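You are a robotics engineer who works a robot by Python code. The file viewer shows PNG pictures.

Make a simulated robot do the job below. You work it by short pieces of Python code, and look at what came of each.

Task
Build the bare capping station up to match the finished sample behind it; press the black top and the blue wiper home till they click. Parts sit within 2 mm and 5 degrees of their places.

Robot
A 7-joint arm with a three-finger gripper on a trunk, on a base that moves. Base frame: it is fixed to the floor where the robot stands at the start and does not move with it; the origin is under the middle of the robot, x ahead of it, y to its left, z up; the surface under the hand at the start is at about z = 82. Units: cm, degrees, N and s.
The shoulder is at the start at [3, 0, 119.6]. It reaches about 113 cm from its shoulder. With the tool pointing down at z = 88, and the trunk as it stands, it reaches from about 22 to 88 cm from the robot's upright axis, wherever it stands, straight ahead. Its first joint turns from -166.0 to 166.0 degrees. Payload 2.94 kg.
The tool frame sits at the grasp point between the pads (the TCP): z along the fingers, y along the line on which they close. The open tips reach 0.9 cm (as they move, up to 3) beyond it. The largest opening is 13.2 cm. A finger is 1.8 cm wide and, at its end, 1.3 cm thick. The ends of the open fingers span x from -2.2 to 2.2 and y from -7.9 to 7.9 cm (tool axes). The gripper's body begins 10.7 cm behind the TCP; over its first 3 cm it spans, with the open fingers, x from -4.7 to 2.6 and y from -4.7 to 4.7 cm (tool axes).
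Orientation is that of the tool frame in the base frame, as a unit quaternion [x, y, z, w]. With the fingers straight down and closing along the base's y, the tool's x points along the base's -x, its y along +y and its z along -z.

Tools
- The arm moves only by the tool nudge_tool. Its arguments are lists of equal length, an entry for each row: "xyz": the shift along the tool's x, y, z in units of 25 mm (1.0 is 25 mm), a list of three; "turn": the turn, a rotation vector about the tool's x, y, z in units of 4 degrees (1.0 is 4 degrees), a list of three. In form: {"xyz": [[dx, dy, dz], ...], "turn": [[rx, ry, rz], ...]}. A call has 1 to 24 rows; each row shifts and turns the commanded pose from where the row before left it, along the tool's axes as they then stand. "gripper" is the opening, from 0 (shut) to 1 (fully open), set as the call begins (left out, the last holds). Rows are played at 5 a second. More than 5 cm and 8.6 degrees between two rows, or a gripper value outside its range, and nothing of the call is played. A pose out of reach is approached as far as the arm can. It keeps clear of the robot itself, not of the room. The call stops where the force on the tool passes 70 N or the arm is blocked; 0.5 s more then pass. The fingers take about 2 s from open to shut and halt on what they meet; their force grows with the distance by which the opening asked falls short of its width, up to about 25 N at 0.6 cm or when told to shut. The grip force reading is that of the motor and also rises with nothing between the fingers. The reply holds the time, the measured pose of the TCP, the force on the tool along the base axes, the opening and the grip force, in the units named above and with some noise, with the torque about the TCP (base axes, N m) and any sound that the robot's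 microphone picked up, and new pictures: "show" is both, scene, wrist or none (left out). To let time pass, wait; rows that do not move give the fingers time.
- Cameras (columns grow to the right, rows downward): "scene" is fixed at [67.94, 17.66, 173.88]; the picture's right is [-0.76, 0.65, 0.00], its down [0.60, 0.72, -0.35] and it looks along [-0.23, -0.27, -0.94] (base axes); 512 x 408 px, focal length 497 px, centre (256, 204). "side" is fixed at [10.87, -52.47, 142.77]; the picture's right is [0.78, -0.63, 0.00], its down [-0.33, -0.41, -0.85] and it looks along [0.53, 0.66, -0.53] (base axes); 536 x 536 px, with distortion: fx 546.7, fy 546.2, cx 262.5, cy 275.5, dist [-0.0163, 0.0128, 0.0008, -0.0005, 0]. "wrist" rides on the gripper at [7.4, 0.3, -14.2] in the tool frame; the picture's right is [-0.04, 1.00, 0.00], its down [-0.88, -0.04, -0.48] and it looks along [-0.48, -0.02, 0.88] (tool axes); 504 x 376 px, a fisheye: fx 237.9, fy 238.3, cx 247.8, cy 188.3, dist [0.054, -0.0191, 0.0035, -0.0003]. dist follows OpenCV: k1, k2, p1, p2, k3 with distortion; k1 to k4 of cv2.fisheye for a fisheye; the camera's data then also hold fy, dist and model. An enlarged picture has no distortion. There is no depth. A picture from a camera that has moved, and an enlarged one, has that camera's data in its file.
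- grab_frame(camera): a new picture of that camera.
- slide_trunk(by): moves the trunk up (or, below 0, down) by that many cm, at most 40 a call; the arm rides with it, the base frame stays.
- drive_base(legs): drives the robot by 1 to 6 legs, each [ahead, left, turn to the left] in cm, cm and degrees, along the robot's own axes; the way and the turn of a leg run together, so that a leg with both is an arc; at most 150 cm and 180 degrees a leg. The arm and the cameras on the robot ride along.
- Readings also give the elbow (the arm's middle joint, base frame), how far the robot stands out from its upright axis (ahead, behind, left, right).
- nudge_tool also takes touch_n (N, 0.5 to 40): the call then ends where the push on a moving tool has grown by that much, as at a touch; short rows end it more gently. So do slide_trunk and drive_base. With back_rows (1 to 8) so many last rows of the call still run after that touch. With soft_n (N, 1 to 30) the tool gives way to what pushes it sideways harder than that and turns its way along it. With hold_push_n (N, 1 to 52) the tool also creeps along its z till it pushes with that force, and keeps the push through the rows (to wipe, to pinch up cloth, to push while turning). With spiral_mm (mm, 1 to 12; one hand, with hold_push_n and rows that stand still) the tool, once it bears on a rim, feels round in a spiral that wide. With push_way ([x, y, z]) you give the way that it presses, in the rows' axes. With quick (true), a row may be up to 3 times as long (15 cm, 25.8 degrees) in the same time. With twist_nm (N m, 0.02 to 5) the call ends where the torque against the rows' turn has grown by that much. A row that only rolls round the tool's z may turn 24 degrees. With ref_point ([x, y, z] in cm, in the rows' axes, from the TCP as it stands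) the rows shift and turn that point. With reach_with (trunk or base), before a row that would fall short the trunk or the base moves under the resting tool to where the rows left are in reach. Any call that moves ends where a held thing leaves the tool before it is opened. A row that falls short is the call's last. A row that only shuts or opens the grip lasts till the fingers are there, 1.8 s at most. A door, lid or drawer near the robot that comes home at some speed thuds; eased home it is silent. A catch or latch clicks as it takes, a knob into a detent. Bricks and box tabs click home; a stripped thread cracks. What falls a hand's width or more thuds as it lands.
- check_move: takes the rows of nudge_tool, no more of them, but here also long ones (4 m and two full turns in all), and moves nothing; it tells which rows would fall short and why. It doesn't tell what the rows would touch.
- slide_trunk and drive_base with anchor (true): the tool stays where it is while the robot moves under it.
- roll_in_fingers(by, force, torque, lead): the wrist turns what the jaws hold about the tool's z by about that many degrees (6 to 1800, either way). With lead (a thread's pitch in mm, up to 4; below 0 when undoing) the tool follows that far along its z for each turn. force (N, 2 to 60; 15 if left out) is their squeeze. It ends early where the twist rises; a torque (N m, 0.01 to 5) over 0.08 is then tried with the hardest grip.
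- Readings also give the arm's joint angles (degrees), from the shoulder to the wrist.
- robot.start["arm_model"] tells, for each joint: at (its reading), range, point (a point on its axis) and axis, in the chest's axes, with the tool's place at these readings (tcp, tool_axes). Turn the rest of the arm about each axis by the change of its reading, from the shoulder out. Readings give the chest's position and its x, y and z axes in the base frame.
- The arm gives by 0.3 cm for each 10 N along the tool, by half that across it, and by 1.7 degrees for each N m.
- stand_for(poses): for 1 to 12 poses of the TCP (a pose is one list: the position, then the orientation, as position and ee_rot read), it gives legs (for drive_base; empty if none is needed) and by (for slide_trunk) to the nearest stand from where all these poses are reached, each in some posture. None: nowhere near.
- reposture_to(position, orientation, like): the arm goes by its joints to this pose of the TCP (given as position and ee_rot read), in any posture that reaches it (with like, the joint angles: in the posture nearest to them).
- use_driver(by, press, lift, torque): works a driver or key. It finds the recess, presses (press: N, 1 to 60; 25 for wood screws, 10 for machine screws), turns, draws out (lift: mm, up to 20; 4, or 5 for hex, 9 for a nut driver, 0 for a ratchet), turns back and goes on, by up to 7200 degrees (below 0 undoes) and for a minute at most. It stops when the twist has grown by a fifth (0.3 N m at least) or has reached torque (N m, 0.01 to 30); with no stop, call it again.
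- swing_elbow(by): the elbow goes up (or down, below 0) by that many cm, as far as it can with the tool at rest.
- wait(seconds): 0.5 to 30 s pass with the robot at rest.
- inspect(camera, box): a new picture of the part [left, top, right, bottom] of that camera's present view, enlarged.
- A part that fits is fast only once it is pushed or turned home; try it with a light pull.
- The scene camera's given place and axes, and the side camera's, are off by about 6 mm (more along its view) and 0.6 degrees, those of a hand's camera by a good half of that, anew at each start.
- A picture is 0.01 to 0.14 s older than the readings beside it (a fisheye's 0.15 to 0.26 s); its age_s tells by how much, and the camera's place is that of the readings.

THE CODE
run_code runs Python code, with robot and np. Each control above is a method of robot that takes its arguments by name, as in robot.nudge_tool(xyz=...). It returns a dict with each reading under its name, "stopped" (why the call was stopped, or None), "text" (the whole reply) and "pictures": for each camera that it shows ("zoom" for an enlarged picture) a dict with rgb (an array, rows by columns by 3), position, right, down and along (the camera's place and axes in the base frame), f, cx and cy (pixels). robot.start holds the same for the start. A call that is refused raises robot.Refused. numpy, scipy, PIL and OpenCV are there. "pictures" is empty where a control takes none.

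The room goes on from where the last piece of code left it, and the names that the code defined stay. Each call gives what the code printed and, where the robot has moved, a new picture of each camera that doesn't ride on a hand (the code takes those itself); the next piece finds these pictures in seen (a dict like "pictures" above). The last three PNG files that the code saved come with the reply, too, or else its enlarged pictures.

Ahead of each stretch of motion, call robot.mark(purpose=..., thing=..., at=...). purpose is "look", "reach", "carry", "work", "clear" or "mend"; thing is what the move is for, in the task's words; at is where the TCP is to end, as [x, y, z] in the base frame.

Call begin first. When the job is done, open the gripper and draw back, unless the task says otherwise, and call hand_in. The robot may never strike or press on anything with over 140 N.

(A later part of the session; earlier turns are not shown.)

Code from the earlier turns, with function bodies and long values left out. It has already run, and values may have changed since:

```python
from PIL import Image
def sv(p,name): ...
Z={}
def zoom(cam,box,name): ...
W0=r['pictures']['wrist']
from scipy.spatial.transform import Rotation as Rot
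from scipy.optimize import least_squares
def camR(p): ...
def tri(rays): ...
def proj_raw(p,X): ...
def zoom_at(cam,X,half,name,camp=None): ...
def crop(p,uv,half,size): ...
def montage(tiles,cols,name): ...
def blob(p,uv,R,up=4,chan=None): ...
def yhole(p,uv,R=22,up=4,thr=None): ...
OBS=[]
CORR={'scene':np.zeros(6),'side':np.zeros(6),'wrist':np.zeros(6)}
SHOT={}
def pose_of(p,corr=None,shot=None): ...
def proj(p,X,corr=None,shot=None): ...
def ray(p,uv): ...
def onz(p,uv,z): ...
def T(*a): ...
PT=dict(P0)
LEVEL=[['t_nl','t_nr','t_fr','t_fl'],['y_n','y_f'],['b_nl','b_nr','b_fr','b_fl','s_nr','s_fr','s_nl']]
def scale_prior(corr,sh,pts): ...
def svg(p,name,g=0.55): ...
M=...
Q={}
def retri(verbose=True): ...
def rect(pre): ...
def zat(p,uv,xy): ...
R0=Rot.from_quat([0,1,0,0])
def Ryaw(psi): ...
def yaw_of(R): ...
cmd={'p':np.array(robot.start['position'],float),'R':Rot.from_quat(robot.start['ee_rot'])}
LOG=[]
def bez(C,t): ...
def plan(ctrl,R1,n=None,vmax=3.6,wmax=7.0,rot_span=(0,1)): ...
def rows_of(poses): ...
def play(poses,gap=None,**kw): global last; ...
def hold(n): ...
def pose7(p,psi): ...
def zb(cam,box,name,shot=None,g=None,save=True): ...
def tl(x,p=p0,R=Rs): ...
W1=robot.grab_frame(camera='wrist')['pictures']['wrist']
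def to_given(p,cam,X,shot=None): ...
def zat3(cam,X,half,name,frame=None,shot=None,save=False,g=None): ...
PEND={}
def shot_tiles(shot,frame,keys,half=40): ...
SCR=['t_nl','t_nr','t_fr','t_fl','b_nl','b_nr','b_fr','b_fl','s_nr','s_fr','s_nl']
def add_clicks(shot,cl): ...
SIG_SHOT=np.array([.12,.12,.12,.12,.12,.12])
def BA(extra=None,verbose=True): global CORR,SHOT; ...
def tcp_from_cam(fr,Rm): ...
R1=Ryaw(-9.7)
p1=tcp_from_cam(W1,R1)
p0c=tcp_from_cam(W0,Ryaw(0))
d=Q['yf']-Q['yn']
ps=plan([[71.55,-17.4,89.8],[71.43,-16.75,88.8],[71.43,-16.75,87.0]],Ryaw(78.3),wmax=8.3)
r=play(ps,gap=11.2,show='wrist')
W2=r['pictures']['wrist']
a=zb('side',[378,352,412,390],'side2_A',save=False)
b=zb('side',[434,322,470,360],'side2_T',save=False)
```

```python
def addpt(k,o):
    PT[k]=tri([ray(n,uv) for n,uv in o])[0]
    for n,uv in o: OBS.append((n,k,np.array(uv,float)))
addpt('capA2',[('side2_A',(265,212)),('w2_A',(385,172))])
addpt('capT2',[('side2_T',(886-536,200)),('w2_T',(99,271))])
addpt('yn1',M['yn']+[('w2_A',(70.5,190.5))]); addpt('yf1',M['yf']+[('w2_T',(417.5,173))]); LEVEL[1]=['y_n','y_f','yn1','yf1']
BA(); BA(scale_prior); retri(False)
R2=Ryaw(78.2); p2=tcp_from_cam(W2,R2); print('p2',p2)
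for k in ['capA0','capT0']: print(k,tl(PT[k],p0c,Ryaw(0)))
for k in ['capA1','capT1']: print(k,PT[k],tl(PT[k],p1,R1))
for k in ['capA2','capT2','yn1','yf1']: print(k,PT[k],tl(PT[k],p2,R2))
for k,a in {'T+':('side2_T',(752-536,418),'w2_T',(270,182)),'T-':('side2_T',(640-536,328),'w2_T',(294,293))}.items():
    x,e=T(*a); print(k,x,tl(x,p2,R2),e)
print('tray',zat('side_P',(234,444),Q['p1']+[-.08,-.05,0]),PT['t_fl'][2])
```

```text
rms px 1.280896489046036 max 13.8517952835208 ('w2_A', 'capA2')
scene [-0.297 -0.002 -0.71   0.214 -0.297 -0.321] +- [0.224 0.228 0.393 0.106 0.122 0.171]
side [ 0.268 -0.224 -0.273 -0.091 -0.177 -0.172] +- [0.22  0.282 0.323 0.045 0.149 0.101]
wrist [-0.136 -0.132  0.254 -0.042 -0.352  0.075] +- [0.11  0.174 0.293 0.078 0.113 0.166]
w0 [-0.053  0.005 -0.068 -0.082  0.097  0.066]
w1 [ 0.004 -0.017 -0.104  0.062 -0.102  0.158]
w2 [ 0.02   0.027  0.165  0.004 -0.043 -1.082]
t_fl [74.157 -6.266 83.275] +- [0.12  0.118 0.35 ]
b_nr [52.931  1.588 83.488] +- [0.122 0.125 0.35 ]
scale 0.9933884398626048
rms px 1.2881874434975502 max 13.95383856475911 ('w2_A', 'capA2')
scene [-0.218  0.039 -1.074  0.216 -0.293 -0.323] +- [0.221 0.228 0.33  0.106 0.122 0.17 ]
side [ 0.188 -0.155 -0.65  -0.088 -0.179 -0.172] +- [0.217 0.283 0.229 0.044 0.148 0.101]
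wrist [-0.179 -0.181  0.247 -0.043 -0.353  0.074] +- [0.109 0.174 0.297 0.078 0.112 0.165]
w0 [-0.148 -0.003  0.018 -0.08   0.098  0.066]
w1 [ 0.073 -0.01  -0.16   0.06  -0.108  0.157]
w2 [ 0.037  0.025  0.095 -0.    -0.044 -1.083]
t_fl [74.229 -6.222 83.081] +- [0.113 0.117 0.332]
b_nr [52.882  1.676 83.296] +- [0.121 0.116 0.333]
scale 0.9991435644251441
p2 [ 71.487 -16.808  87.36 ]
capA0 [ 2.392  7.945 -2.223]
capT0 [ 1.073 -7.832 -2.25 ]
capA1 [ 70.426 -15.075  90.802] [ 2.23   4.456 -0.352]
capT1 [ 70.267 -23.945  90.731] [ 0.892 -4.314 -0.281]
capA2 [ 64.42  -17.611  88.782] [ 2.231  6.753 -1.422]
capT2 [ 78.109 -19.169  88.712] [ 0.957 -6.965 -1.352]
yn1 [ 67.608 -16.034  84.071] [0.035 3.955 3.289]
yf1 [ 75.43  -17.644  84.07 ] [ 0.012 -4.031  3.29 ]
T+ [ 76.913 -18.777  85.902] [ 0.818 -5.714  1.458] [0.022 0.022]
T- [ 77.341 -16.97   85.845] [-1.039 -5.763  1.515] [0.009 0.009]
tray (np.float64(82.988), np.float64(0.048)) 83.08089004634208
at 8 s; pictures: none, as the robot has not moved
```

```python
SIGS={'w2':np.array([.15,.15,.15,.15,.15,2.]),'w1':np.array([.15,.15,.25,.15,.15,.2]),'w2c':np.array([.1,.1,.1,.1,.1,.4]),'w1c':np.array([.1,.1,.1,.1,.1,.15])}
def BA(extra=None,verbose=True):
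    global CORR,SHOT
    keys=sorted({k for _,k,_ in OBS}); shots=sorted({Z[n]['shot'] for n,_,_ in OBS if 'shot' in Z[n]}); cams=['scene','side','wrist']
    def unpack(x):
        corr={c:x[6*i:6*i+6] for i,c in enumerate(cams)}; j=18
        sh={s:x[j+6*i:j+6*i+6] for i,s in enumerate(shots)}; j+=6*len(shots)
        pts={k:x[j+3*i:j+3*i+3] for i,k in enumerate(keys)}; return corr,sh,pts
    def res(x):
        corr,sh,pts=unpack(x); r=[]
        for n,k,uv in OBS: r+=list((proj(Z[n],pts[k],corr,sh)[0]-uv)/0.5)
        for c in cams:
            s=np.array([.5,.5,.9,.5,.5,.5])*(0.55 if c=='wrist' else 1); r+=list(corr[c]/s)
        for s in shots: r+=list(sh[s]/SIGS.get(s,SIG_SHOT))
        for g in LEVEL:
            zs=np.array([pts[k][2] for k in g if k in pts]); r+=list((zs-zs.mean())/0.01)
        r+=list((pts['b_nl']+pts['b_fr']-pts['b_nr']-pts['b_fl'])/0.01); r+=list((pts['t_nl']+pts['t_fr']-pts['t_nr']-pts['t_fl'])/0.01)
        if extra: r+=list(extra(corr,sh,pts))
        return np.array(r)
    x0=np.concatenate([CORR[c] for c in cams]+[SHOT.get(s,np.zeros(6)) for s in shots]+[PT[k] for k in keys])
    s=least_squares(res,x0,loss='soft_l1',f_scale=2.0,max_nfev=25); CORR,SHOT,pts=unpack(s.x); PT.update(pts)
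    e=s.fun[:2*len(OBS)]*0.5
    if verbose:
        print('rms px',np.sqrt(np.mean(e**2)),'max',np.abs(e).max(),OBS[np.abs(e).argmax()//2][:2])
        for c in cams: print(c,CORR[c])
        for q in shots: print(q,SHOT[q])
        print('scale',np.linalg.norm(PT['t_nl']-PT['t_fl'])/20.4,PT['t_fl'],PT['b_nr'])
for i,(n,k,uv) in enumerate(OBS):
    if k in('capA2','capT2','capA1','capT1') and n[0]=='w' and not n.endswith('c'):
        Z[n+'c']=dict(Z[n]); Z[n+'c']['shot']=Z[n]['shot']+'c'; OBS[i]=(n+'c',k,uv)
def prior2(corr,sh,pts):
    r=scale_prior(corr,sh,pts)
    for i,(p,R) in enumerate([(p0c,Ryaw(0)),(p1,R1),(p2,R2)]):
        a=tl(pts[f'capA{i}'],p,R); t=tl(pts[f'capT{i}'],p,R)
        r+=[(a[1]+t[1])/2/0.06,((a[0]+t[0])/2-1.68)/0.07]
    return r
BA(prior2); retri(False)
for k in ['capA0','capT0']: print(k,tl(PT[k],p0c,Ryaw(0)))
for k in ['capA1','capT1']: print(k,PT[k],tl(PT[k],p1,R1))
for k in ['capA2','capT2','yn1','yf1']: print(k,PT[k],tl(PT[k],p2,R2))
print('tray',PT['t_fl'][2])
```

```text
rms px 0.13061332613462273 max 0.5547201249752902 ('wrist_t_fl', 't_fl')
scene [-0.233  0.1   -1.111  0.255 -0.297 -0.322]
side [ 0.266 -0.093 -0.627 -0.043 -0.212 -0.187]
wrist [-0.234 -0.175  0.17   0.003 -0.284 -0.016]
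w0 [-0.098 -0.011 -0.065 -0.051  0.029 -0.023]
w1 [ 0.167  0.001 -0.2    0.079 -0.083  0.058]
w1c [-0.02   0.004  0.014 -0.002  0.003  0.013]
w2 [ 0.008  0.073  0.079 -0.019 -0.062 -1.236]
w2c [ 0.029 -0.037  0.009 -0.007 -0.003 -0.255]
scale 0.999265760268939 [74.253 -6.233 83.107] [52.906  1.664 83.317]
capA0 [ 2.37   7.902 -2.211]
capT0 [ 1.052 -7.876 -2.238]
capA1 [ 70.325 -15.091  90.885] [ 2.327  4.423 -0.435]
capT1 [ 70.13  -24.024  90.879] [ 1.014 -4.416 -0.429]
capA2 [ 64.376 -17.675  88.858] [ 2.303  6.784 -1.498]
capT2 [ 77.917 -19.253  88.891] [ 1.079 -6.794 -1.531]
yn1 [ 67.629 -16.044  84.098] [0.041 3.933 3.262]
yf1 [ 75.452 -17.654  84.096] [ 0.018 -4.054  3.264]
tray 83.1065910919716
at 8 s; pictures: none, as the robot has not moved
```

```python
tgt=cmd['p']+cmd['R'].apply([0.03,-0.06,2.25])
r=play(plan([tgt],Ryaw(78.4),n=5),touch_n=6)
if not r['stopped']:
    r=play(hold(4),gap=9.0,show='wrist'); W3=r['pictures']['wrist']; sv(W3,'w3.png')
    zb('side',[365,320,465,410],'side3_Y'); zb('wrist',[140,120,370,260],'w3_Y','w3')
```

```text
clock: 9.7
position: [71.57, -16.79, 85.08]
ee_rot: [-0.633, 0.774, 0.002, 0.0]
ft_force: [0.7, -0.3, 0.5]
moment: [0.01, 0.0, -0.01]
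finger_gap: 11.16
gripper_force: 0.0
joint angles: [13.9, 45.9, 23.1, 67.2, 0.2, 43.7, -92.5]
elbow: [40.33, -9.34, 139.29]
joints allow a turn about the tool's z of: [260.0, -80.0]
trunk travel left (down, up): [-26.0, 28.0]
robot x, y, heading: [0.2, 0.1, 0.2]
stands out: [79.4, 27.0, 27.3, 27.0]
chest position: [0.81, -0.1, 119.59]
chest axes: [[1.0, 0.0, -0.0062], [0.0, 1.0, 0.0004], [0.0062, -0.0004, 1.0]]
>> cmd [ 71.483 -16.792  84.75 ] meas-cmd [0.087 0.002 0.33 ] rot err [0.178 0.145 0.155] stopped None
clock: 11.4
position: [71.6, -16.79, 85.03]
ee_rot: [-0.633, 0.775, -0.001, -0.001]
ft_force: [-0.3, -0.2, -0.3]
mean force: [-0.13, 0.03, 0.14]
moment: [-0.03, 0.01, -0.02]
finger_gap: 9.75
gripper_force: 24.5
joint angles: [13.8, 45.7, 23.2, 67.4, -0.1, 43.2, -92.1]
elbow: [40.24, -8.98, 139.52]
joints allow a turn about the tool's z of: [260.0, -80.0]
trunk travel left (down, up): [-26.0, 28.0]
robot x, y, heading: [0.2, 0.1, 0.2]
stands out: [78.6, 27.0, 27.3, 27.0]
chest position: [0.81, -0.11, 119.58]
chest axes: [[1.0, 0.0, -0.0063], [0.0, 1.0, 0.0005], [0.0063, -0.0005, 1.0]]
>> cmd [ 71.483 -16.792  84.75 ] meas-cmd [0.117 0.002 0.28 ] rot err [-0.161  0.016  0.082] stopped None
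at 11 s; pictures: scene, side, w3.png, side3_Y.png, w3_Y.png
```

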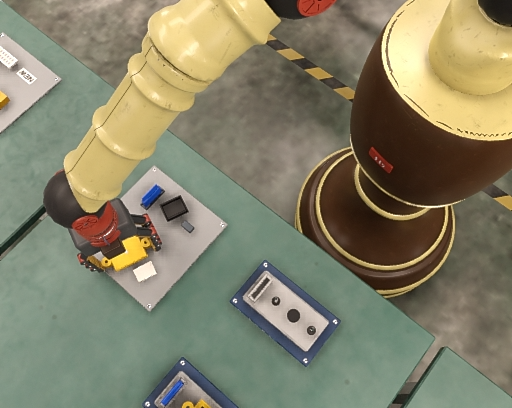

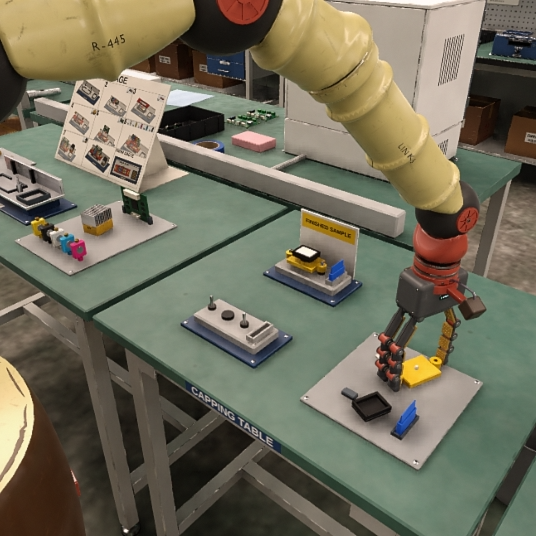

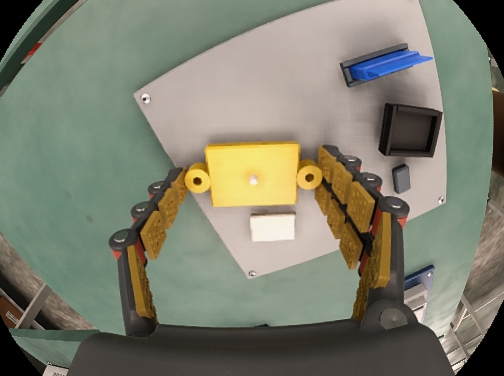

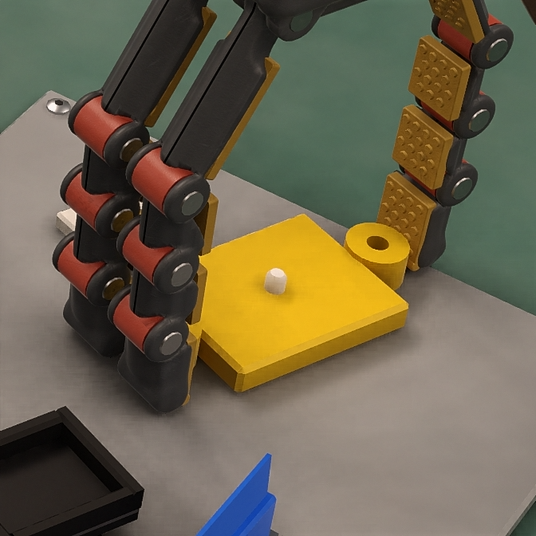

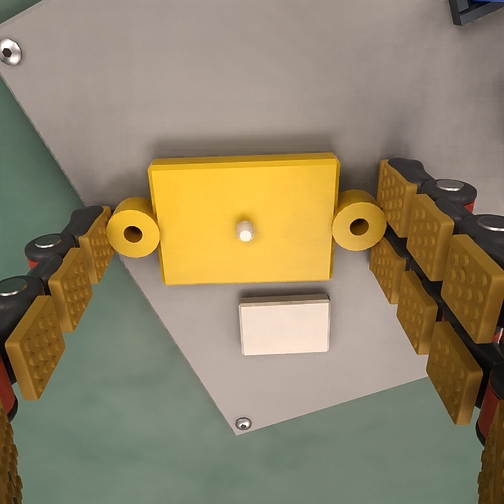

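```python
pm=(Q['pinL']+Q['pinR'])/2; d=PT['b_nl']-PT['b_nr']; hd=np.degrees(np.arctan2(d[1],d[0]))-90; print(pm,hd)
tg=np.array([pm[0]-0.06,pm[1]+0.05,90.35])
robot.mark(purpose='carry',thing='yellow plate',at=[tg[0],tg[1],87.8])
c=cmd['p']
ps=plan([c+[0,0,7],c+[-2,3,12],tg+[1,-2,7],tg+[0,0,4],tg],Ryaw(hd),vmax=3.8,wmax=8,rot_span=(0.06,0.95)); ps+= [ps[-1]]*2; print(len(ps))
r=play(ps,show='wrist'); W4=r['pictures']['wrist']; sv(W4,'w4.png')
shot_tiles('w4',W4,SCR[4:8])
zat3('side',pm+[0,0,.5],45,'side4',save=True);
```

```text
[55.448 12.3   87.676] 10.335117266378589
19
clock: 16.1
position: [55.54, 12.45, 90.64]
ee_rot: [-0.092, 0.996, -0.003, 0.001]
ft_force: [-0.3, -0.3, -0.5]
mean force: [-0.06, 0.12, -0.54]
moment: [0.01, 0.01, 0.01]
finger_gap: 9.75
gripper_force: 24.9
joint angles: [-13.3, 20.0, 33.2, 95.0, -0.4, 31.5, 3.1]
elbow: [30.21, 6.4, 150.69]
joints allow a turn about the tool's z of: [170.0, -170.0]
trunk travel left (down, up): [-26.0, 28.0]
robot x, y, heading: [0.2, 0.1, 0.2]
stands out: [61.5, 27.0, 27.8, 27.0]
chest position: [0.48, 0.25, 119.56]
chest axes: [[1.0, 0.0, -0.0048], [0.0, 1.0, -0.0018], [0.0048, 0.0018, 1.0]]
>> cmd [55.388 12.35  90.35 ] meas-cmd [0.152 0.1   0.29 ] rot err [-0.332 -0.145  0.22 ] stopped None
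at 16 s; pictures: scene, side, w4.png, m_w4.png, side4.png
```

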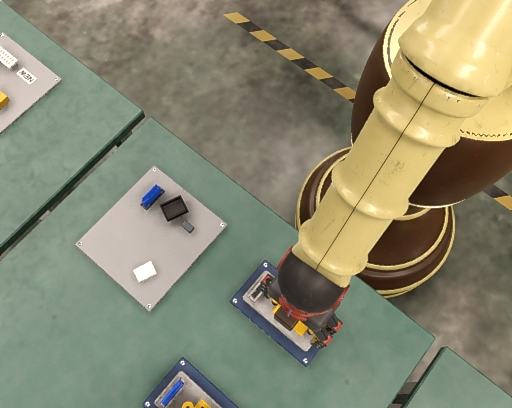

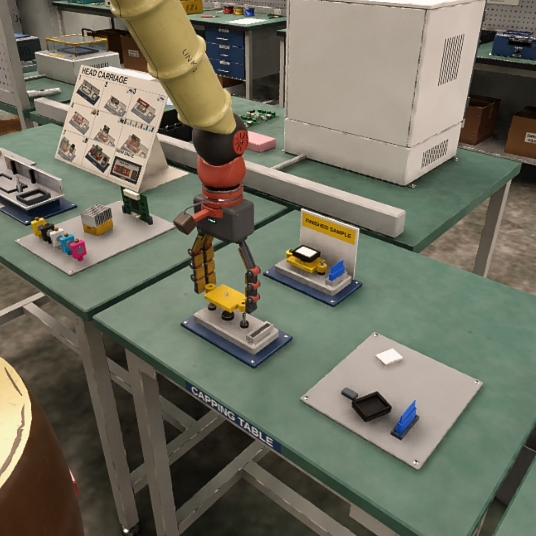

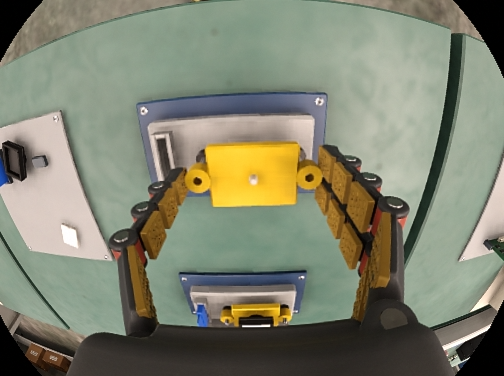

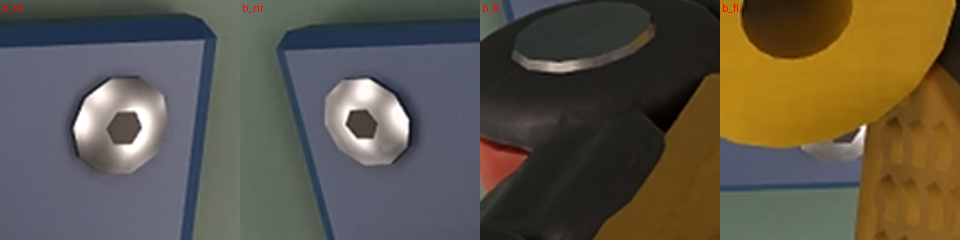

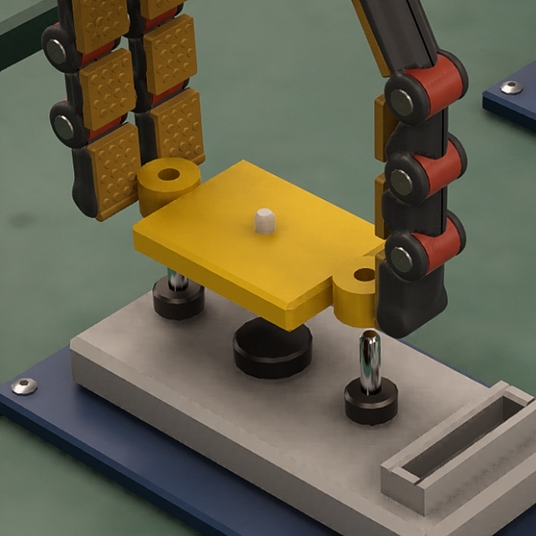

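```python
shot_tiles('w4',W4,['b_nl','b_nr','t_nl','t_fl','s_nr','s_nl'])
def two(a,b,name,g=1):
    A,B=[np.asarray(Z[x]['rgb']).astype(float) for x in (a,b)]
    h=max(A.shape[0],B.shape[0]); out=np.zeros((h,600+B.shape[1],3)); out[:A.shape[0],:A.shape[1]]=A; out[:B.shape[0],600:]=B
    Image.fromarray((255*(out/255)**g).astype(np.uint8)).save(name)
zb('wrist',[178,135,262,219],'w4_R','w4',save=False); zb('wrist',[245,135,329,219],'w4_L','w4',save=False); two('w4_R','w4_L','w4_RL.png')
zat3('side',pm+[0,0,1.5],24,'side4b',save=True);
```

```text
at 16 s; pictures: m_w4.png, w4_RL.png, side4b.png
```

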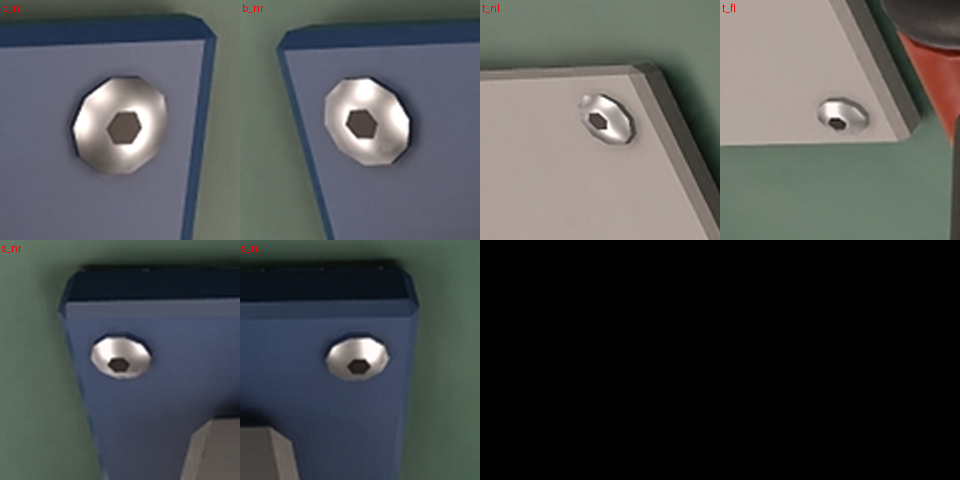

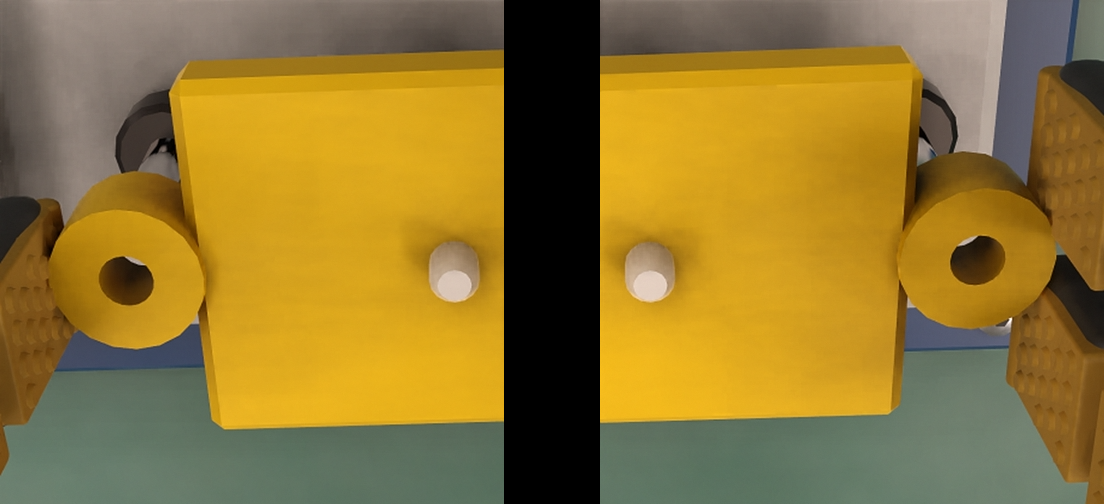

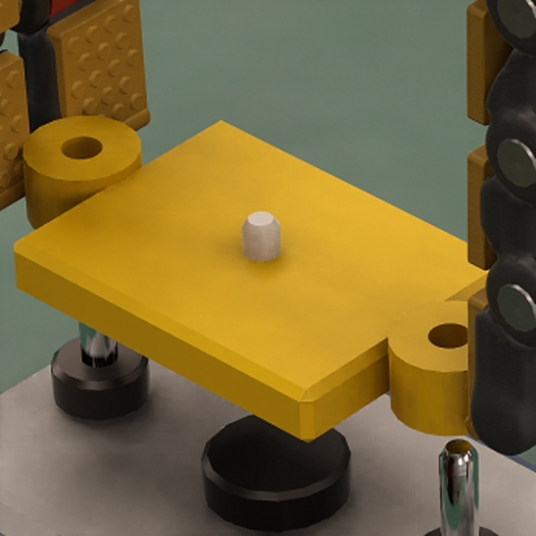

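```python
zb('wrist',[185,275,305,335],'w4_sample','w4',g=0.7); zb('wrist',[215,290,297,335],'w4_sample2','w4',g=0.6); zb('side',[262,230,365,305],'side_sample3',g=0.6);
```

```text
at 16 s; pictures: w4_sample.png, w4_sample2.png, side_sample3.png
```

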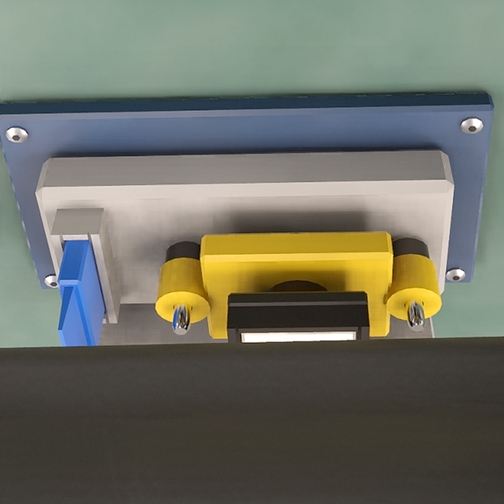

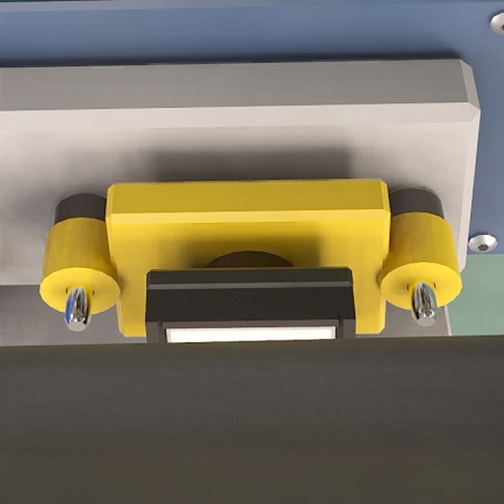

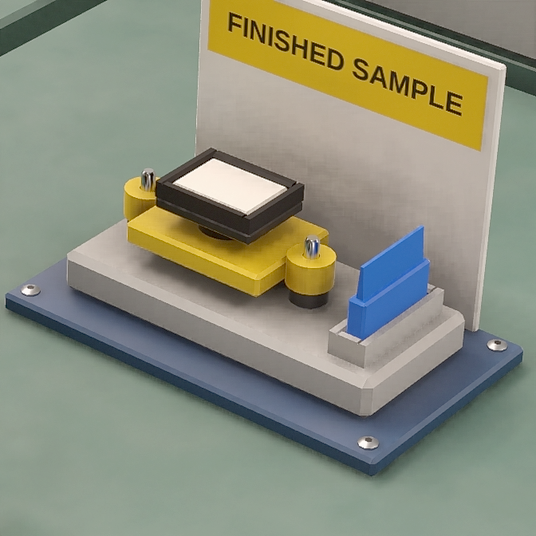

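```python
add_clicks('w4',[(124,127),(361,124),(598,121),(837,124),(118,365),(359,367)])
addpt('hR4',[('w4_R',(126.5,280.5)),('side4b',(449,336))]); addpt('hL4',[('w4_L',(977.5-600,260)),('side4b',(81.5,147.5))]); addpt('peg4',[('w4_R',(455,286)),('w4_L',(50,286)),('side4b',(260.5,218.5))])
BA(prior2); retri(False)
print('R',PT['hR4'],PT['hR4']-Q['pinR']); print('L',PT['hL4'],PT['hL4']-Q['pinL']); print('peg',PT['peg4'],PT['peg4']-Q['disc'],(Q['pinL']+Q['pinR'])/2-Q['disc'])
d=PT['hL4']-PT['hR4']; print(np.linalg.norm(d),np.degrees(np.arctan2(d[1],d[0])))
d=Q['pinL']-Q['pinR']; print(np.linalg.norm(d),np.degrees(np.arctan2(d[1],d[0])))
bc=np.mean([PT[k] for k in SCR[4:8]],0); RS=Rot.from_euler('z',10.3,degrees=True)
def st(x): return RS.inv().apply(np.array(x)-bc*[1,1,0])
for k in SCR[4:8]+['hR4','hL4','peg4']: print(k,st(PT[k]))
for k in ['pinL','pinR','disc','slot1','slot2','slot3','slot4']: print(k,st(Q[k]))
print('corners',T('w4_R',(181,98),'side4b',(305,388)),T('w4_L',(889-600,412),'side4b',(221,121)))
```

```text
rms px 0.14348136717291562 max 0.5782281080706184 ('wrist_t_fl', 't_fl')
scene [-0.203  0.126 -1.119  0.267 -0.314 -0.298]
side [ 0.244 -0.119 -0.631 -0.056 -0.195 -0.179]
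wrist [-0.24  -0.184  0.175  0.004 -0.27  -0.032]
w0 [-0.092  0.008 -0.045 -0.066  0.033 -0.059]
w1 [ 0.175  0.006 -0.188  0.065 -0.082  0.02 ]
w1c [-0.01   0.002  0.02  -0.003  0.     0.013]
w2 [ 0.002  0.079  0.095 -0.036 -0.066 -1.278]
w2c [ 0.028 -0.032  0.014 -0.005 -0.002 -0.304]
w4 [-0.026 -0.036 -0.047  0.026 -0.002  0.057]
scale 0.999322555631339 [74.258 -6.24  83.109] [52.912  1.673 83.311]
R [56.164  8.53  89.685] [0.007 0.171 1.995]
L [54.75  16.418 89.671] [-0.011  0.165  2.013]
peg [55.471 12.474 90.071] [0.019 0.187 4.387] [0.007 0.019 1.989]
8.013573721591072 100.16878570972159
8.015991659573267 100.03188006684063
b_nl [-4.4    8.196 83.314]
b_nr [-4.396 -8.19  83.311]
b_fr [ 4.401 -8.197 83.311]
b_fl [ 4.396  8.191 83.313]
hR4 [ 0.03  -2.025 89.685]
hL4 [ 0.049  5.989 89.671]
peg4 [ 0.053  1.98  90.071]
pinL [ 0.03   5.825 87.658]
pinR [-0.008 -2.191 87.689]
disc [ 0.001  1.8   85.684]
slot1 [-2.646 -6.629 85.913]
slot2 [-2.645 -4.97  85.919]
slot3 [ 2.634 -4.943 85.89 ]
slot4 [ 2.642 -6.612 85.893]
corners (array([53.805,  9.029, 89.487]), array([0.005, 0.005])) (array([57.154, 15.933, 89.459]), array([0.017, 0.017]))
at 16 s; pictures: none, as the robot has not moved
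```

```python
c=cmd['p'].copy(); dl=RS.apply([-0.035,-0.18,0]); Rr=cmd['R']
robot.mark(purpose='carry',thing='yellow plate',at=list(c+dl+[0.1,0.1,-2.5]))
ps=[(c+dl*f+[0,0,-z],Rr) for f,z in [(0.7,.15),(1,.4),(1,.7),(1,1.0),(1,1.35),(1,1.75),(1,2.15),(1,2.45),(1,2.65),(1,2.8),(1,2.9)]]; ps+=[ps[-1]]*2
r=play(ps,touch_n=8,show='wrist'); W5=r['pictures']['wrist']
zat3('side',pm+[0,0,-1],36,'side5',save=True); zb('wrist',[165,115,345,235],'w5_Y','w5');
```

```text
clock: 18.8
position: [55.64, 12.21, 87.87]
ee_rot: [-0.09, 0.996, -0.001, -0.001]
ft_force: [-2.3, 5.8, 1.9]
mean force: [-2.36, 4.78, 1.65]
moment: [0.09, 0.08, 0.13]
finger_gap: 9.75
gripper_force: 24.4
joint angles: [-12.9, 22.6, 34.4, 93.8, 0.0, 29.0, 2.6]
elbow: [31.82, 6.96, 148.86]
joints allow a turn about the tool's z of: [170.0, -170.0]
trunk travel left (down, up): [-26.0, 28.0]
robot x, y, heading: [0.2, 0.1, 0.2]
stands out: [61.5, 27.0, 27.9, 27.0]
chest position: [0.54, 0.25, 119.56]
chest axes: [[1.0, 0.0001, -0.0043], [-0.0001, 1.0, -0.0027], [0.0043, 0.0027, 1.0]]
>> cmd [55.386 12.167 87.45 ] meas-cmd [0.254 0.043 0.42 ] rot err [-0.124  0.104 -0.009] stopped None
at 19 s; pictures: scene, side, side5.png, w5_Y.png
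```

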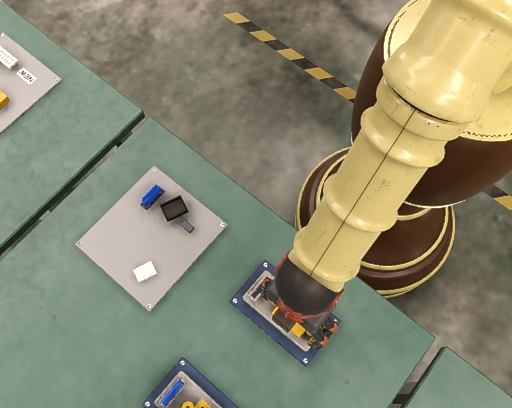

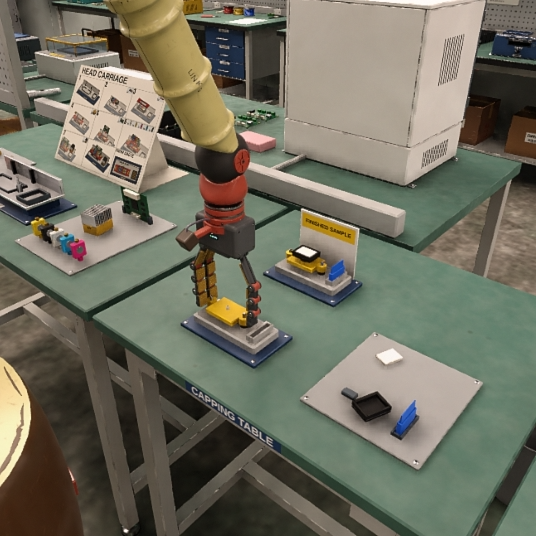

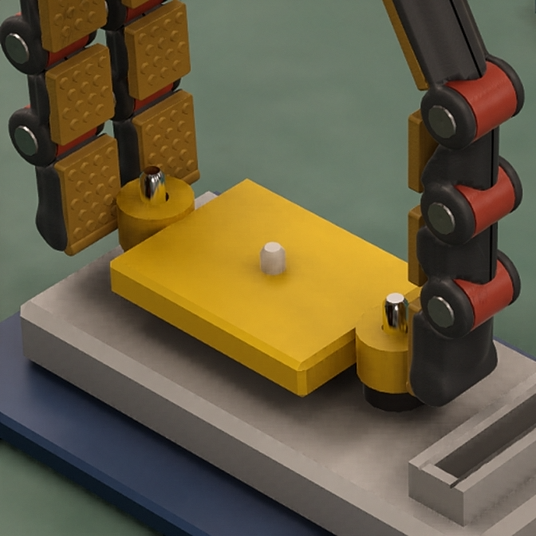

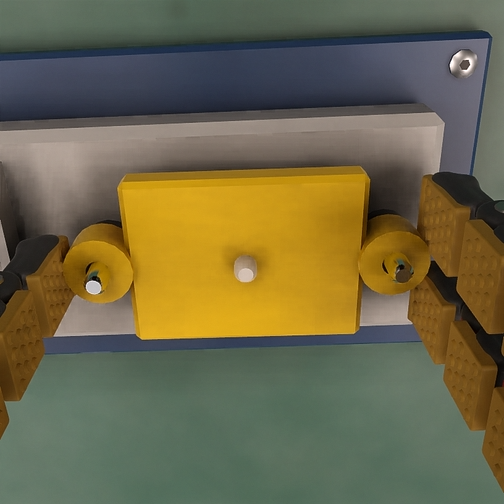

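```python
print('peg z',zat('side5',(272,246),Q['disc']),'expected',Q['disc'][2]+Q['peg'][2]-(PT['y_n'][2]-1.2), Q['peg'],PT['y_n'])
off=PT['s_nr']-PT['b_nr']
print('sample ear top',zat('side_SW',(91,201),Q['pinR']+off),'own',zat('side5',(154,197),Q['pinL']))
kc=rect('k'); RK=Ryaw(-12.4)
for a in [('side_K',(97,220),'scene_K',(416,328),'wrist_K',(366,230)),('side_K',(133,183),'scene_K',(377,367),'wrist_K',(373,263))]:
    x,e=T(*a); print('grey',x,tl(x,kc,RK),e)
for k in ['wn','wf']: print(k,Q[k],tl(Q[k],kc,RK))
# sample's black top corners, for its height and heading
sc=Q['disc']+off
for z in [88.3,88.4,88.5]:
    P=np.array([onz('s_sample2',uv,z) for uv in [(124,162),(286,229),(380,168),(222,106)]]); print(z,RS.inv().apply(P.mean(0)-sc),RS.inv().apply(P-P.mean(0))[:,:2].ravel())
for z in [88.3,88.4,88.5]:
    P=np.array([onz('s_sample2',uv,z) for uv in [(155,166),(280,217),(347,175),(224,125)]]); print('pad',z,RS.inv().apply(P.mean(0)-sc),RS.inv().apply(P-P.mean(0))[:,:2].ravel())
```

```text
peg z (np.float64(87.3), np.float64(0.025)) expected 87.26062288607362 [ 71.94  -19.85   84.478] [ 68.011 -19.181  84.102]
sample ear top (np.float64(86.904), np.float64(0.001)) own (np.float64(86.876), np.float64(0.02))
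k [ 59.507 -18.089  84.767] L 4.547783009937762 -12.195301400096765 W 3.578311553038154 -12.45964963975186
grey [ 59.328 -14.774  83.638] [0.886 3.199 1.129] [0.024 0.036 0.018]
grey [ 60.349 -14.583  83.662] [-0.069  3.606  1.106] [0.026 0.014 0.034]
wn [ 59.396 -23.353  86.681] [-1.022 -5.165 -1.914]
wf [ 63.308 -22.639  86.676] [-4.69  -3.628 -1.909]
88.3 [0.479 0.329 2.615] [-1.792  2.319 -1.807 -2.291  1.814 -2.261  1.785  2.233]
88.4 [0.334 0.226 2.715] [-1.789  2.315 -1.803 -2.287  1.811 -2.257  1.782  2.229]
88.5 [0.19  0.123 2.815] [-1.786  2.31  -1.8   -2.283  1.807 -2.253  1.778  2.225]
pad 88.3 [0.281 0.22  2.615] [-1.276  1.779 -1.268 -1.761  1.257 -1.774  1.288  1.756]
pad 88.4 [0.137 0.117 2.715] [-1.274  1.776 -1.266 -1.758  1.255 -1.771  1.285  1.753]
pad 88.5 [-0.007  0.014  2.815] [-1.272  1.773 -1.264 -1.755  1.253 -1.768  1.283  1.749]
at 19 s; pictures: none, as the robot has not moved
```

```python
c=cmd['p'].copy(); Rr=cmd['R']
robot.mark(purpose='clear',thing='yellow plate',at=list(c+[0.1,0.1,3.8]))
r=play(hold(3)+plan([c+[0,0.05,3.5]],Rr,n=4),gap=10.7)
tg=np.array([kc[0]-0.08,kc[1]+0.06,87.9])
robot.mark(purpose='reach',thing='black top',at=[tg[0]+.1,tg[1],86.5])
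c=cmd['p'].copy()
ps=plan([c+[0,-2,4],tg+[0,2,8],tg+[0,0,4],tg],Ryaw(-12.35),vmax=3.8); ps+=[ps[-1]]*2
r=play(ps,gap=4.7,show='wrist'); W6=r['pictures']['wrist']; sv(W6,'w6.png')
shot_tiles('w6',W6,['t_nl','t_nr','t_fr','t_fl','b_nr','b_fr','s_nr'])
zat3('side',kc+[0,0,1.8],40,'side6'); zb('wrist',[180,110,320,230],'w6_K','w6',save=False); two('side6','w6_K','v6.png',0.65)
```

```text
clock: 21.9
position: [55.56, 12.3, 91.26]
ee_rot: [-0.091, 0.996, -0.002, -0.001]
ft_force: [-0.4, -0.4, -0.1]
moment: [0.0, 0.01, -0.01]
finger_gap: 10.76
gripper_force: 0.0
joint angles: [-13.1, 19.6, 32.9, 95.0, -0.3, 32.3, 2.8]
elbow: [30.02, 6.32, 151.05]
joints allow a turn about the tool's z of: [170.0, -170.0]
trunk travel left (down, up): [-26.0, 28.0]
robot x, y, heading: [0.2, 0.1, 0.2]
stands out: [61.6, 27.0, 27.8, 27.0]
chest position: [0.48, 0.28, 119.45]
chest axes: [[1.0, 0.0, -0.0048], [0.0, 1.0, -0.0019], [0.0048, 0.0019, 1.0]]
>> cmd [55.386 12.217 90.95 ] meas-cmd [0.174 0.083 0.31 ] rot err [-0.239  0.093  0.106] stopped None
clock: 25.9
position: [59.62, -18.0, 88.13]
ee_rot: [0.106, 0.994, -0.001, -0.001]
ft_force: [0.8, 1.0, -0.1]
mean force: [-0.18, 0.24, 0.06]
moment: [0.0, -0.04, -0.01]
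finger_gap: 4.71
gripper_force: 0.0
joint angles: [17.8, 28.3, 31.4, 85.6, -0.1, 34.5, -5.7]
elbow: [33.36, -9.63, 147.13]
joints allow a turn about the tool's z of: [170.0, -160.0]
trunk travel left (down, up): [-26.0, 28.0]
robot x, y, heading: [0.2, 0.1, 0.2]
stands out: [65.9, 27.0, 27.3, 27.0]
chest position: [0.63, -0.05, 119.52]
chest axes: [[1.0, 0.0, -0.0052], [0.0, 1.0, 0.0005], [0.0052, -0.0005, 1.0]]
>> cmd [ 59.427 -18.029  87.9  ] meas-cmd [0.193 0.029 0.23 ] rot err [-0.102  0.126  0.176] stopped None
at 26 s; pictures: scene, side, w6.png, m_w6.png, v6.png
```

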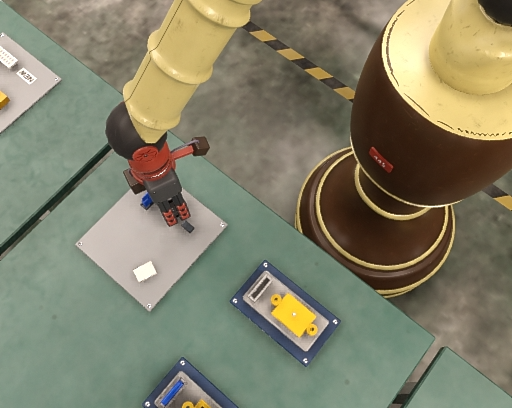

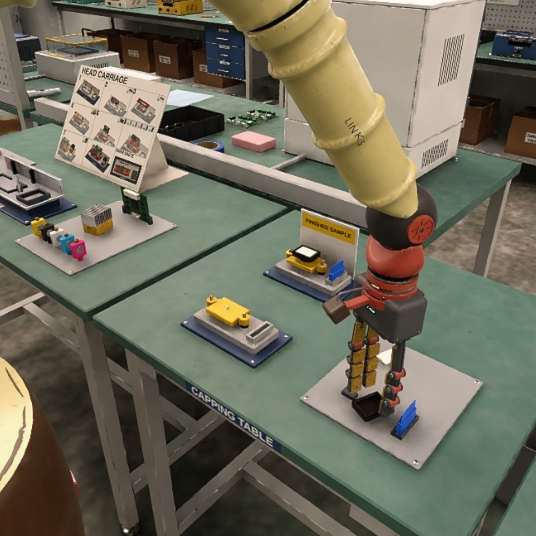

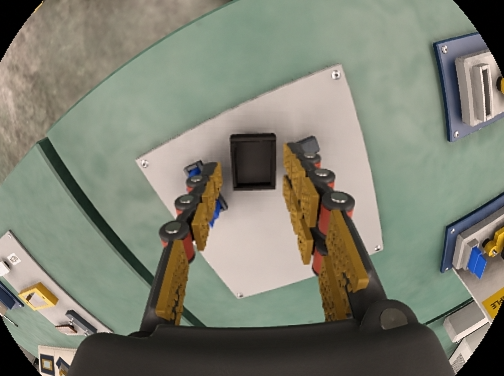

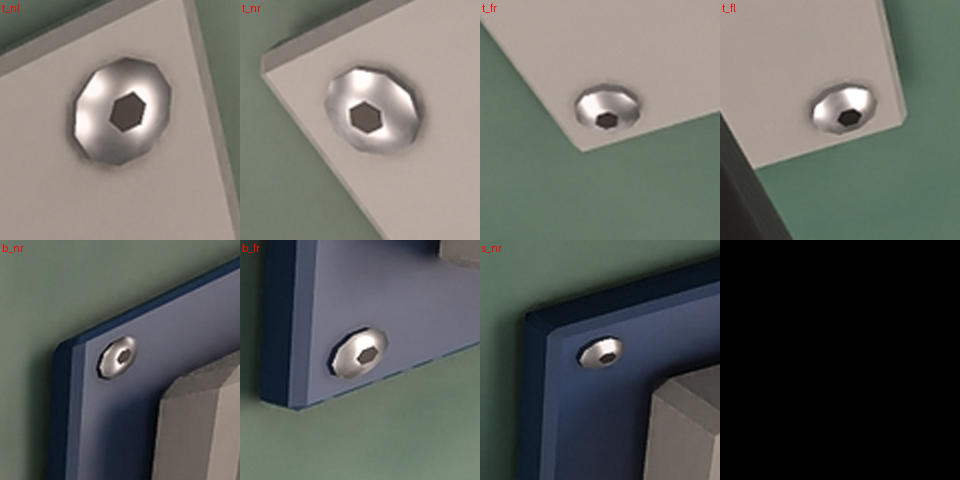

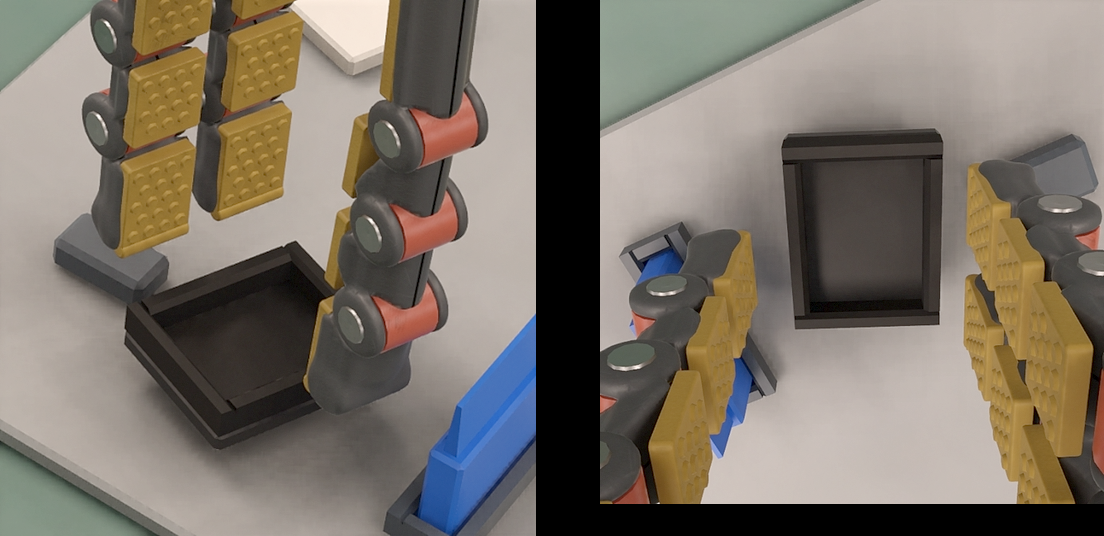

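```python
def fit_shot(shot):
    ob=[(n,k,uv) for n,k,uv in OBS if Z[n].get('shot')==shot and k in SCR]
    def res(x): return np.r_[np.concatenate([(proj(Z[n],PT[k],None,{shot:x})[0]-uv)/0.5 for n,k,uv in ob]),x/0.2]
    s=least_squares(res,np.zeros(6)); SHOT[shot]=s.x; print(shot,s.x,'res px',s.fun[:-6]*.5)
add_clicks('w6',[(128,111),(366,117),(607,120),(850,117),(124,356),(367,356),(607,357)]); fit_shot('w6')
def fingers(a,t,R):
    A,ea=T(*a); Tt,et=T(*t); mid=(A+Tt)/2-R.apply([1.69,0,0]); print('caps',A,Tt,ea,et,'mid',mid,'mid-cmd',mid-cmd['p'],'A-T',R.inv().apply(A-Tt)); return mid
mid=fingers(('side6',(95,130),'w6_K',(1060-600,203)),('side6',(349,326),'w6_K',(667-600,285)),cmd['R'])
P=np.array([onz('w6_K',(u-600,v),kc[2]) for u,v in [(782,149),(943,143),(939,324),(795,329)]]); print(P.mean(0),kc,tl(P.mean(0),mid,cmd['R']))
print('tip',T('side6',(121,256),'w6_K',(968-600,166)))
```

```text
w6 [ 0.052 -0.051 -0.006 -0.01   0.059 -0.096] res px [ 0.171  0.108 -0.107 -0.008 -0.009 -0.105 -0.113  0.056 -0.131 -0.043 -0.099  0.004  0.25  -0.115]
caps [ 58.103 -14.155  88.503] [ 57.835 -21.533  88.573] [0.067 0.067] [0.063 0.063] mid [ 59.62  -18.205  88.538] mid-cmd [ 0.193 -0.176  0.638] A-T [1.316 7.264 0.07 ]
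[ 59.541 -18.074  84.767] [ 59.507 -18.089  84.767] [0.106 0.112 3.771]
tip (array([ 57.932, -15.431,  85.811]), array([0.081, 0.081]))
at 26 s; pictures: none, as the robot has not moved
```

```python
MOUNT=np.mean([Rot.from_quat(rr['ee_rot']).inv().apply(camR(rr['pictures']['wrist']).T) for _,_,rr in LOG if 'wrist' in rr['pictures']],0).T
U,_,Vt=np.linalg.svd(MOUNT); MOUNT=U@Vt; print(MOUNT.T)
print(np.array([tl(np.array(rr['pictures']['wrist']['position']),np.array(rr['position']),Rot.from_quat(rr['ee_rot'])) for _,_,rr in LOG if 'wrist' in rr['pictures']]))
def tool_pose(n):
    p=Z[n]; R=camR(p); U,_,Vt=np.linalg.svd(R); R=U@Vt; s=SHOT.get(p['shot'],np.zeros(6))
    Rt=Rot.from_rotvec(np.radians(s[3:]))*Rot.from_matrix(R@MOUNT.T)
    return np.array(p['position'])+s[:3]-Rt.apply([7.4,.3,-14.2]),Rt
def in_tool_x(n,uv,x,ax=0):
    p,R=tool_pose(n); o,d=ray(n,uv); o=R.inv().apply(o-p); d=R.inv().apply(d); return o+d*(x-o[ax])/d[ax]
for n,uv,x in [('wrist_F2',(378,165),2.33),('wrist_F1',(177,206),1.03),('w2_A',(385,172),2.33),('w2_T',(99,271),1.03),('w1_Y',(309,342.5),2.33),('w1_F1',(198,228),1.03),('w6_K',(460,203),2.33),('w6_K',(67,285),1.03)]: print(n,in_tool_x(n,uv,x))
p6,R6=tool_pose('w6_K'); print(p6,np.degrees((R6*cmd['R'].inv()).as_rotvec()),tl(kc,p6,R6))
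for n in ['w1_Y','w2_A','w4_R']: print(n,tool_pose(n)[0],np.degrees((tool_pose(n)[1]*R0.inv()).as_rotvec()))
print([ (k,proj('side6',Q[k])[0]) for k in ['k1','k2','k3','wn']])
print(W6['position'],Z['w6_K']['position'],Z['w6_K']['age_s'],Z['side6']['age_s'])
a=zat3('side',[58.1,-14.15,87.3],14,'side6a'); a=zat3('side',[57.9,-21.3,87.3],14,'side6t'); two('side6a','side6t','v6b.png',.8)
```

```text
[[-0.043  0.999 -0.   ]
 [-0.879 -0.038 -0.476]
 [-0.476 -0.02   0.879]]
[[  7.341   0.225 -14.25 ]
 [  7.489   0.347 -14.209]
 [  7.472   0.257 -14.309]
 [  7.394   0.246 -14.332]
 [  7.351   0.302 -14.235]
 [  7.426   0.08  -14.377]]
wrist_F2 [ 2.33   7.819 -2.415]
wrist_F1 [ 1.03  -7.747 -2.475]
w2_A [ 2.33   6.808 -1.472]
w2_T [ 1.03  -6.74  -1.553]
w1_Y [ 2.33   4.422 -0.455]
w1_F1 [ 1.03  -4.388 -0.45 ]
w6_K [ 2.33   3.604 -0.428]
w6_K [ 1.03  -3.56  -0.432]
[ 59.586 -18.246  88.292] [-0.063  0.193  0.213] [0.1   0.143 3.524]
w1_Y [ 72.072 -19.834  90.274] [-0.003 -0.088 -9.658]
w2_A [ 71.643 -16.762  87.458] [ 0.084  0.023 76.837]
w4_R [55.521 12.401 90.724] [-0.211 -0.097 10.604]
[('k1', array([221.889, 416.601])), ('k2', array([126.699, 305.501])), ('k3', array([294.415, 239.977])), ('wn', array([458.569, 406.082]))]
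[ 52.41 -16.33 102.52] [ 52.41 -16.33 102.52] 0.215 0.062
at 26 s; pictures: v6b.png
```

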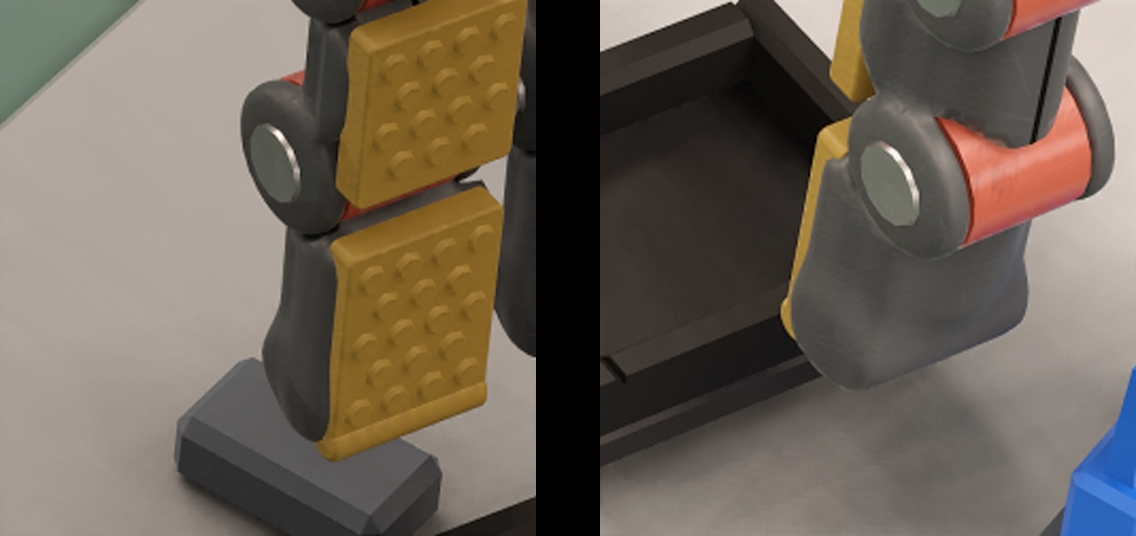

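```python
tgt=cmd['p']+cmd['R'].apply([0.1,0.06,1.75])
r=play(plan([tgt],cmd['R'],n=5),touch_n=4)
if not r['stopped']:
    r=play(hold(4),gap=2.7,show='wrist'); W7=r['pictures']['wrist']
    zat3('side',kc+[0,0,0.8],34,'side7'); zb('wrist',[195,120,310,235],'w7_K','w7',save=False); two('side7','w7_K','v7.png',0.65)
```

```text
clock: 27.4
position: [59.35, -17.98, 86.58]
ee_rot: [0.106, 0.994, -0.001, -0.001]
ft_force: [0.3, -0.3, -0.3]
moment: [0.01, -0.03, 0.01]
finger_gap: 4.71
gripper_force: 0.0
joint angles: [17.8, 29.6, 32.1, 85.2, 0.0, 32.9, -5.7]
elbow: [33.95, -9.81, 145.97]
joints allow a turn about the tool's z of: [170.0, -160.0]
trunk travel left (down, up): [-26.0, 28.0]
robot x, y, heading: [0.2, 0.1, 0.2]
stands out: [65.7, 27.0, 27.3, 27.0]
chest position: [0.62, -0.06, 119.52]
chest axes: [[1.0, 0.0, -0.0051], [0.0, 1.0, 0.0006], [0.0051, -0.0006, 1.0]]
>> cmd [ 59.342 -17.949  86.15 ] meas-cmd [ 0.008 -0.031  0.43 ] rot err [-0.102  0.126  0.176] stopped None
clock: 29.2
position: [59.45, -17.86, 86.37]
ee_rot: [0.11, 0.994, -0.003, 0.0]
ft_force: [-0.1, 0.2, -0.5]
mean force: [0.17, 0.13, -0.07]
moment: [0.01, 0.03, 0.02]
finger_gap: 3.59
gripper_force: 23.7
joint angles: [17.6, 29.4, 32.2, 85.4, -0.3, 32.5, -4.8]
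elbow: [34.0, -10.08, 145.79]
joints allow a turn about the tool's z of: [170.0, -160.0]
trunk travel left (down, up): [-26.0, 28.0]
robot x, y, heading: [0.2, 0.1, 0.2]
stands out: [65.7, 27.0, 27.3, 27.0]
chest position: [0.64, -0.06, 119.52]
chest axes: [[1.0, 0.0, -0.0052], [0.0, 1.0, 0.0006], [0.0052, -0.0006, 1.0]]
>> cmd [ 59.342 -17.949  86.15 ] meas-cmd [0.108 0.089 0.22 ] rot err [-0.342  0.037 -0.28 ] stopped None
at 29 s; pictures: scene, side, v7.png
```

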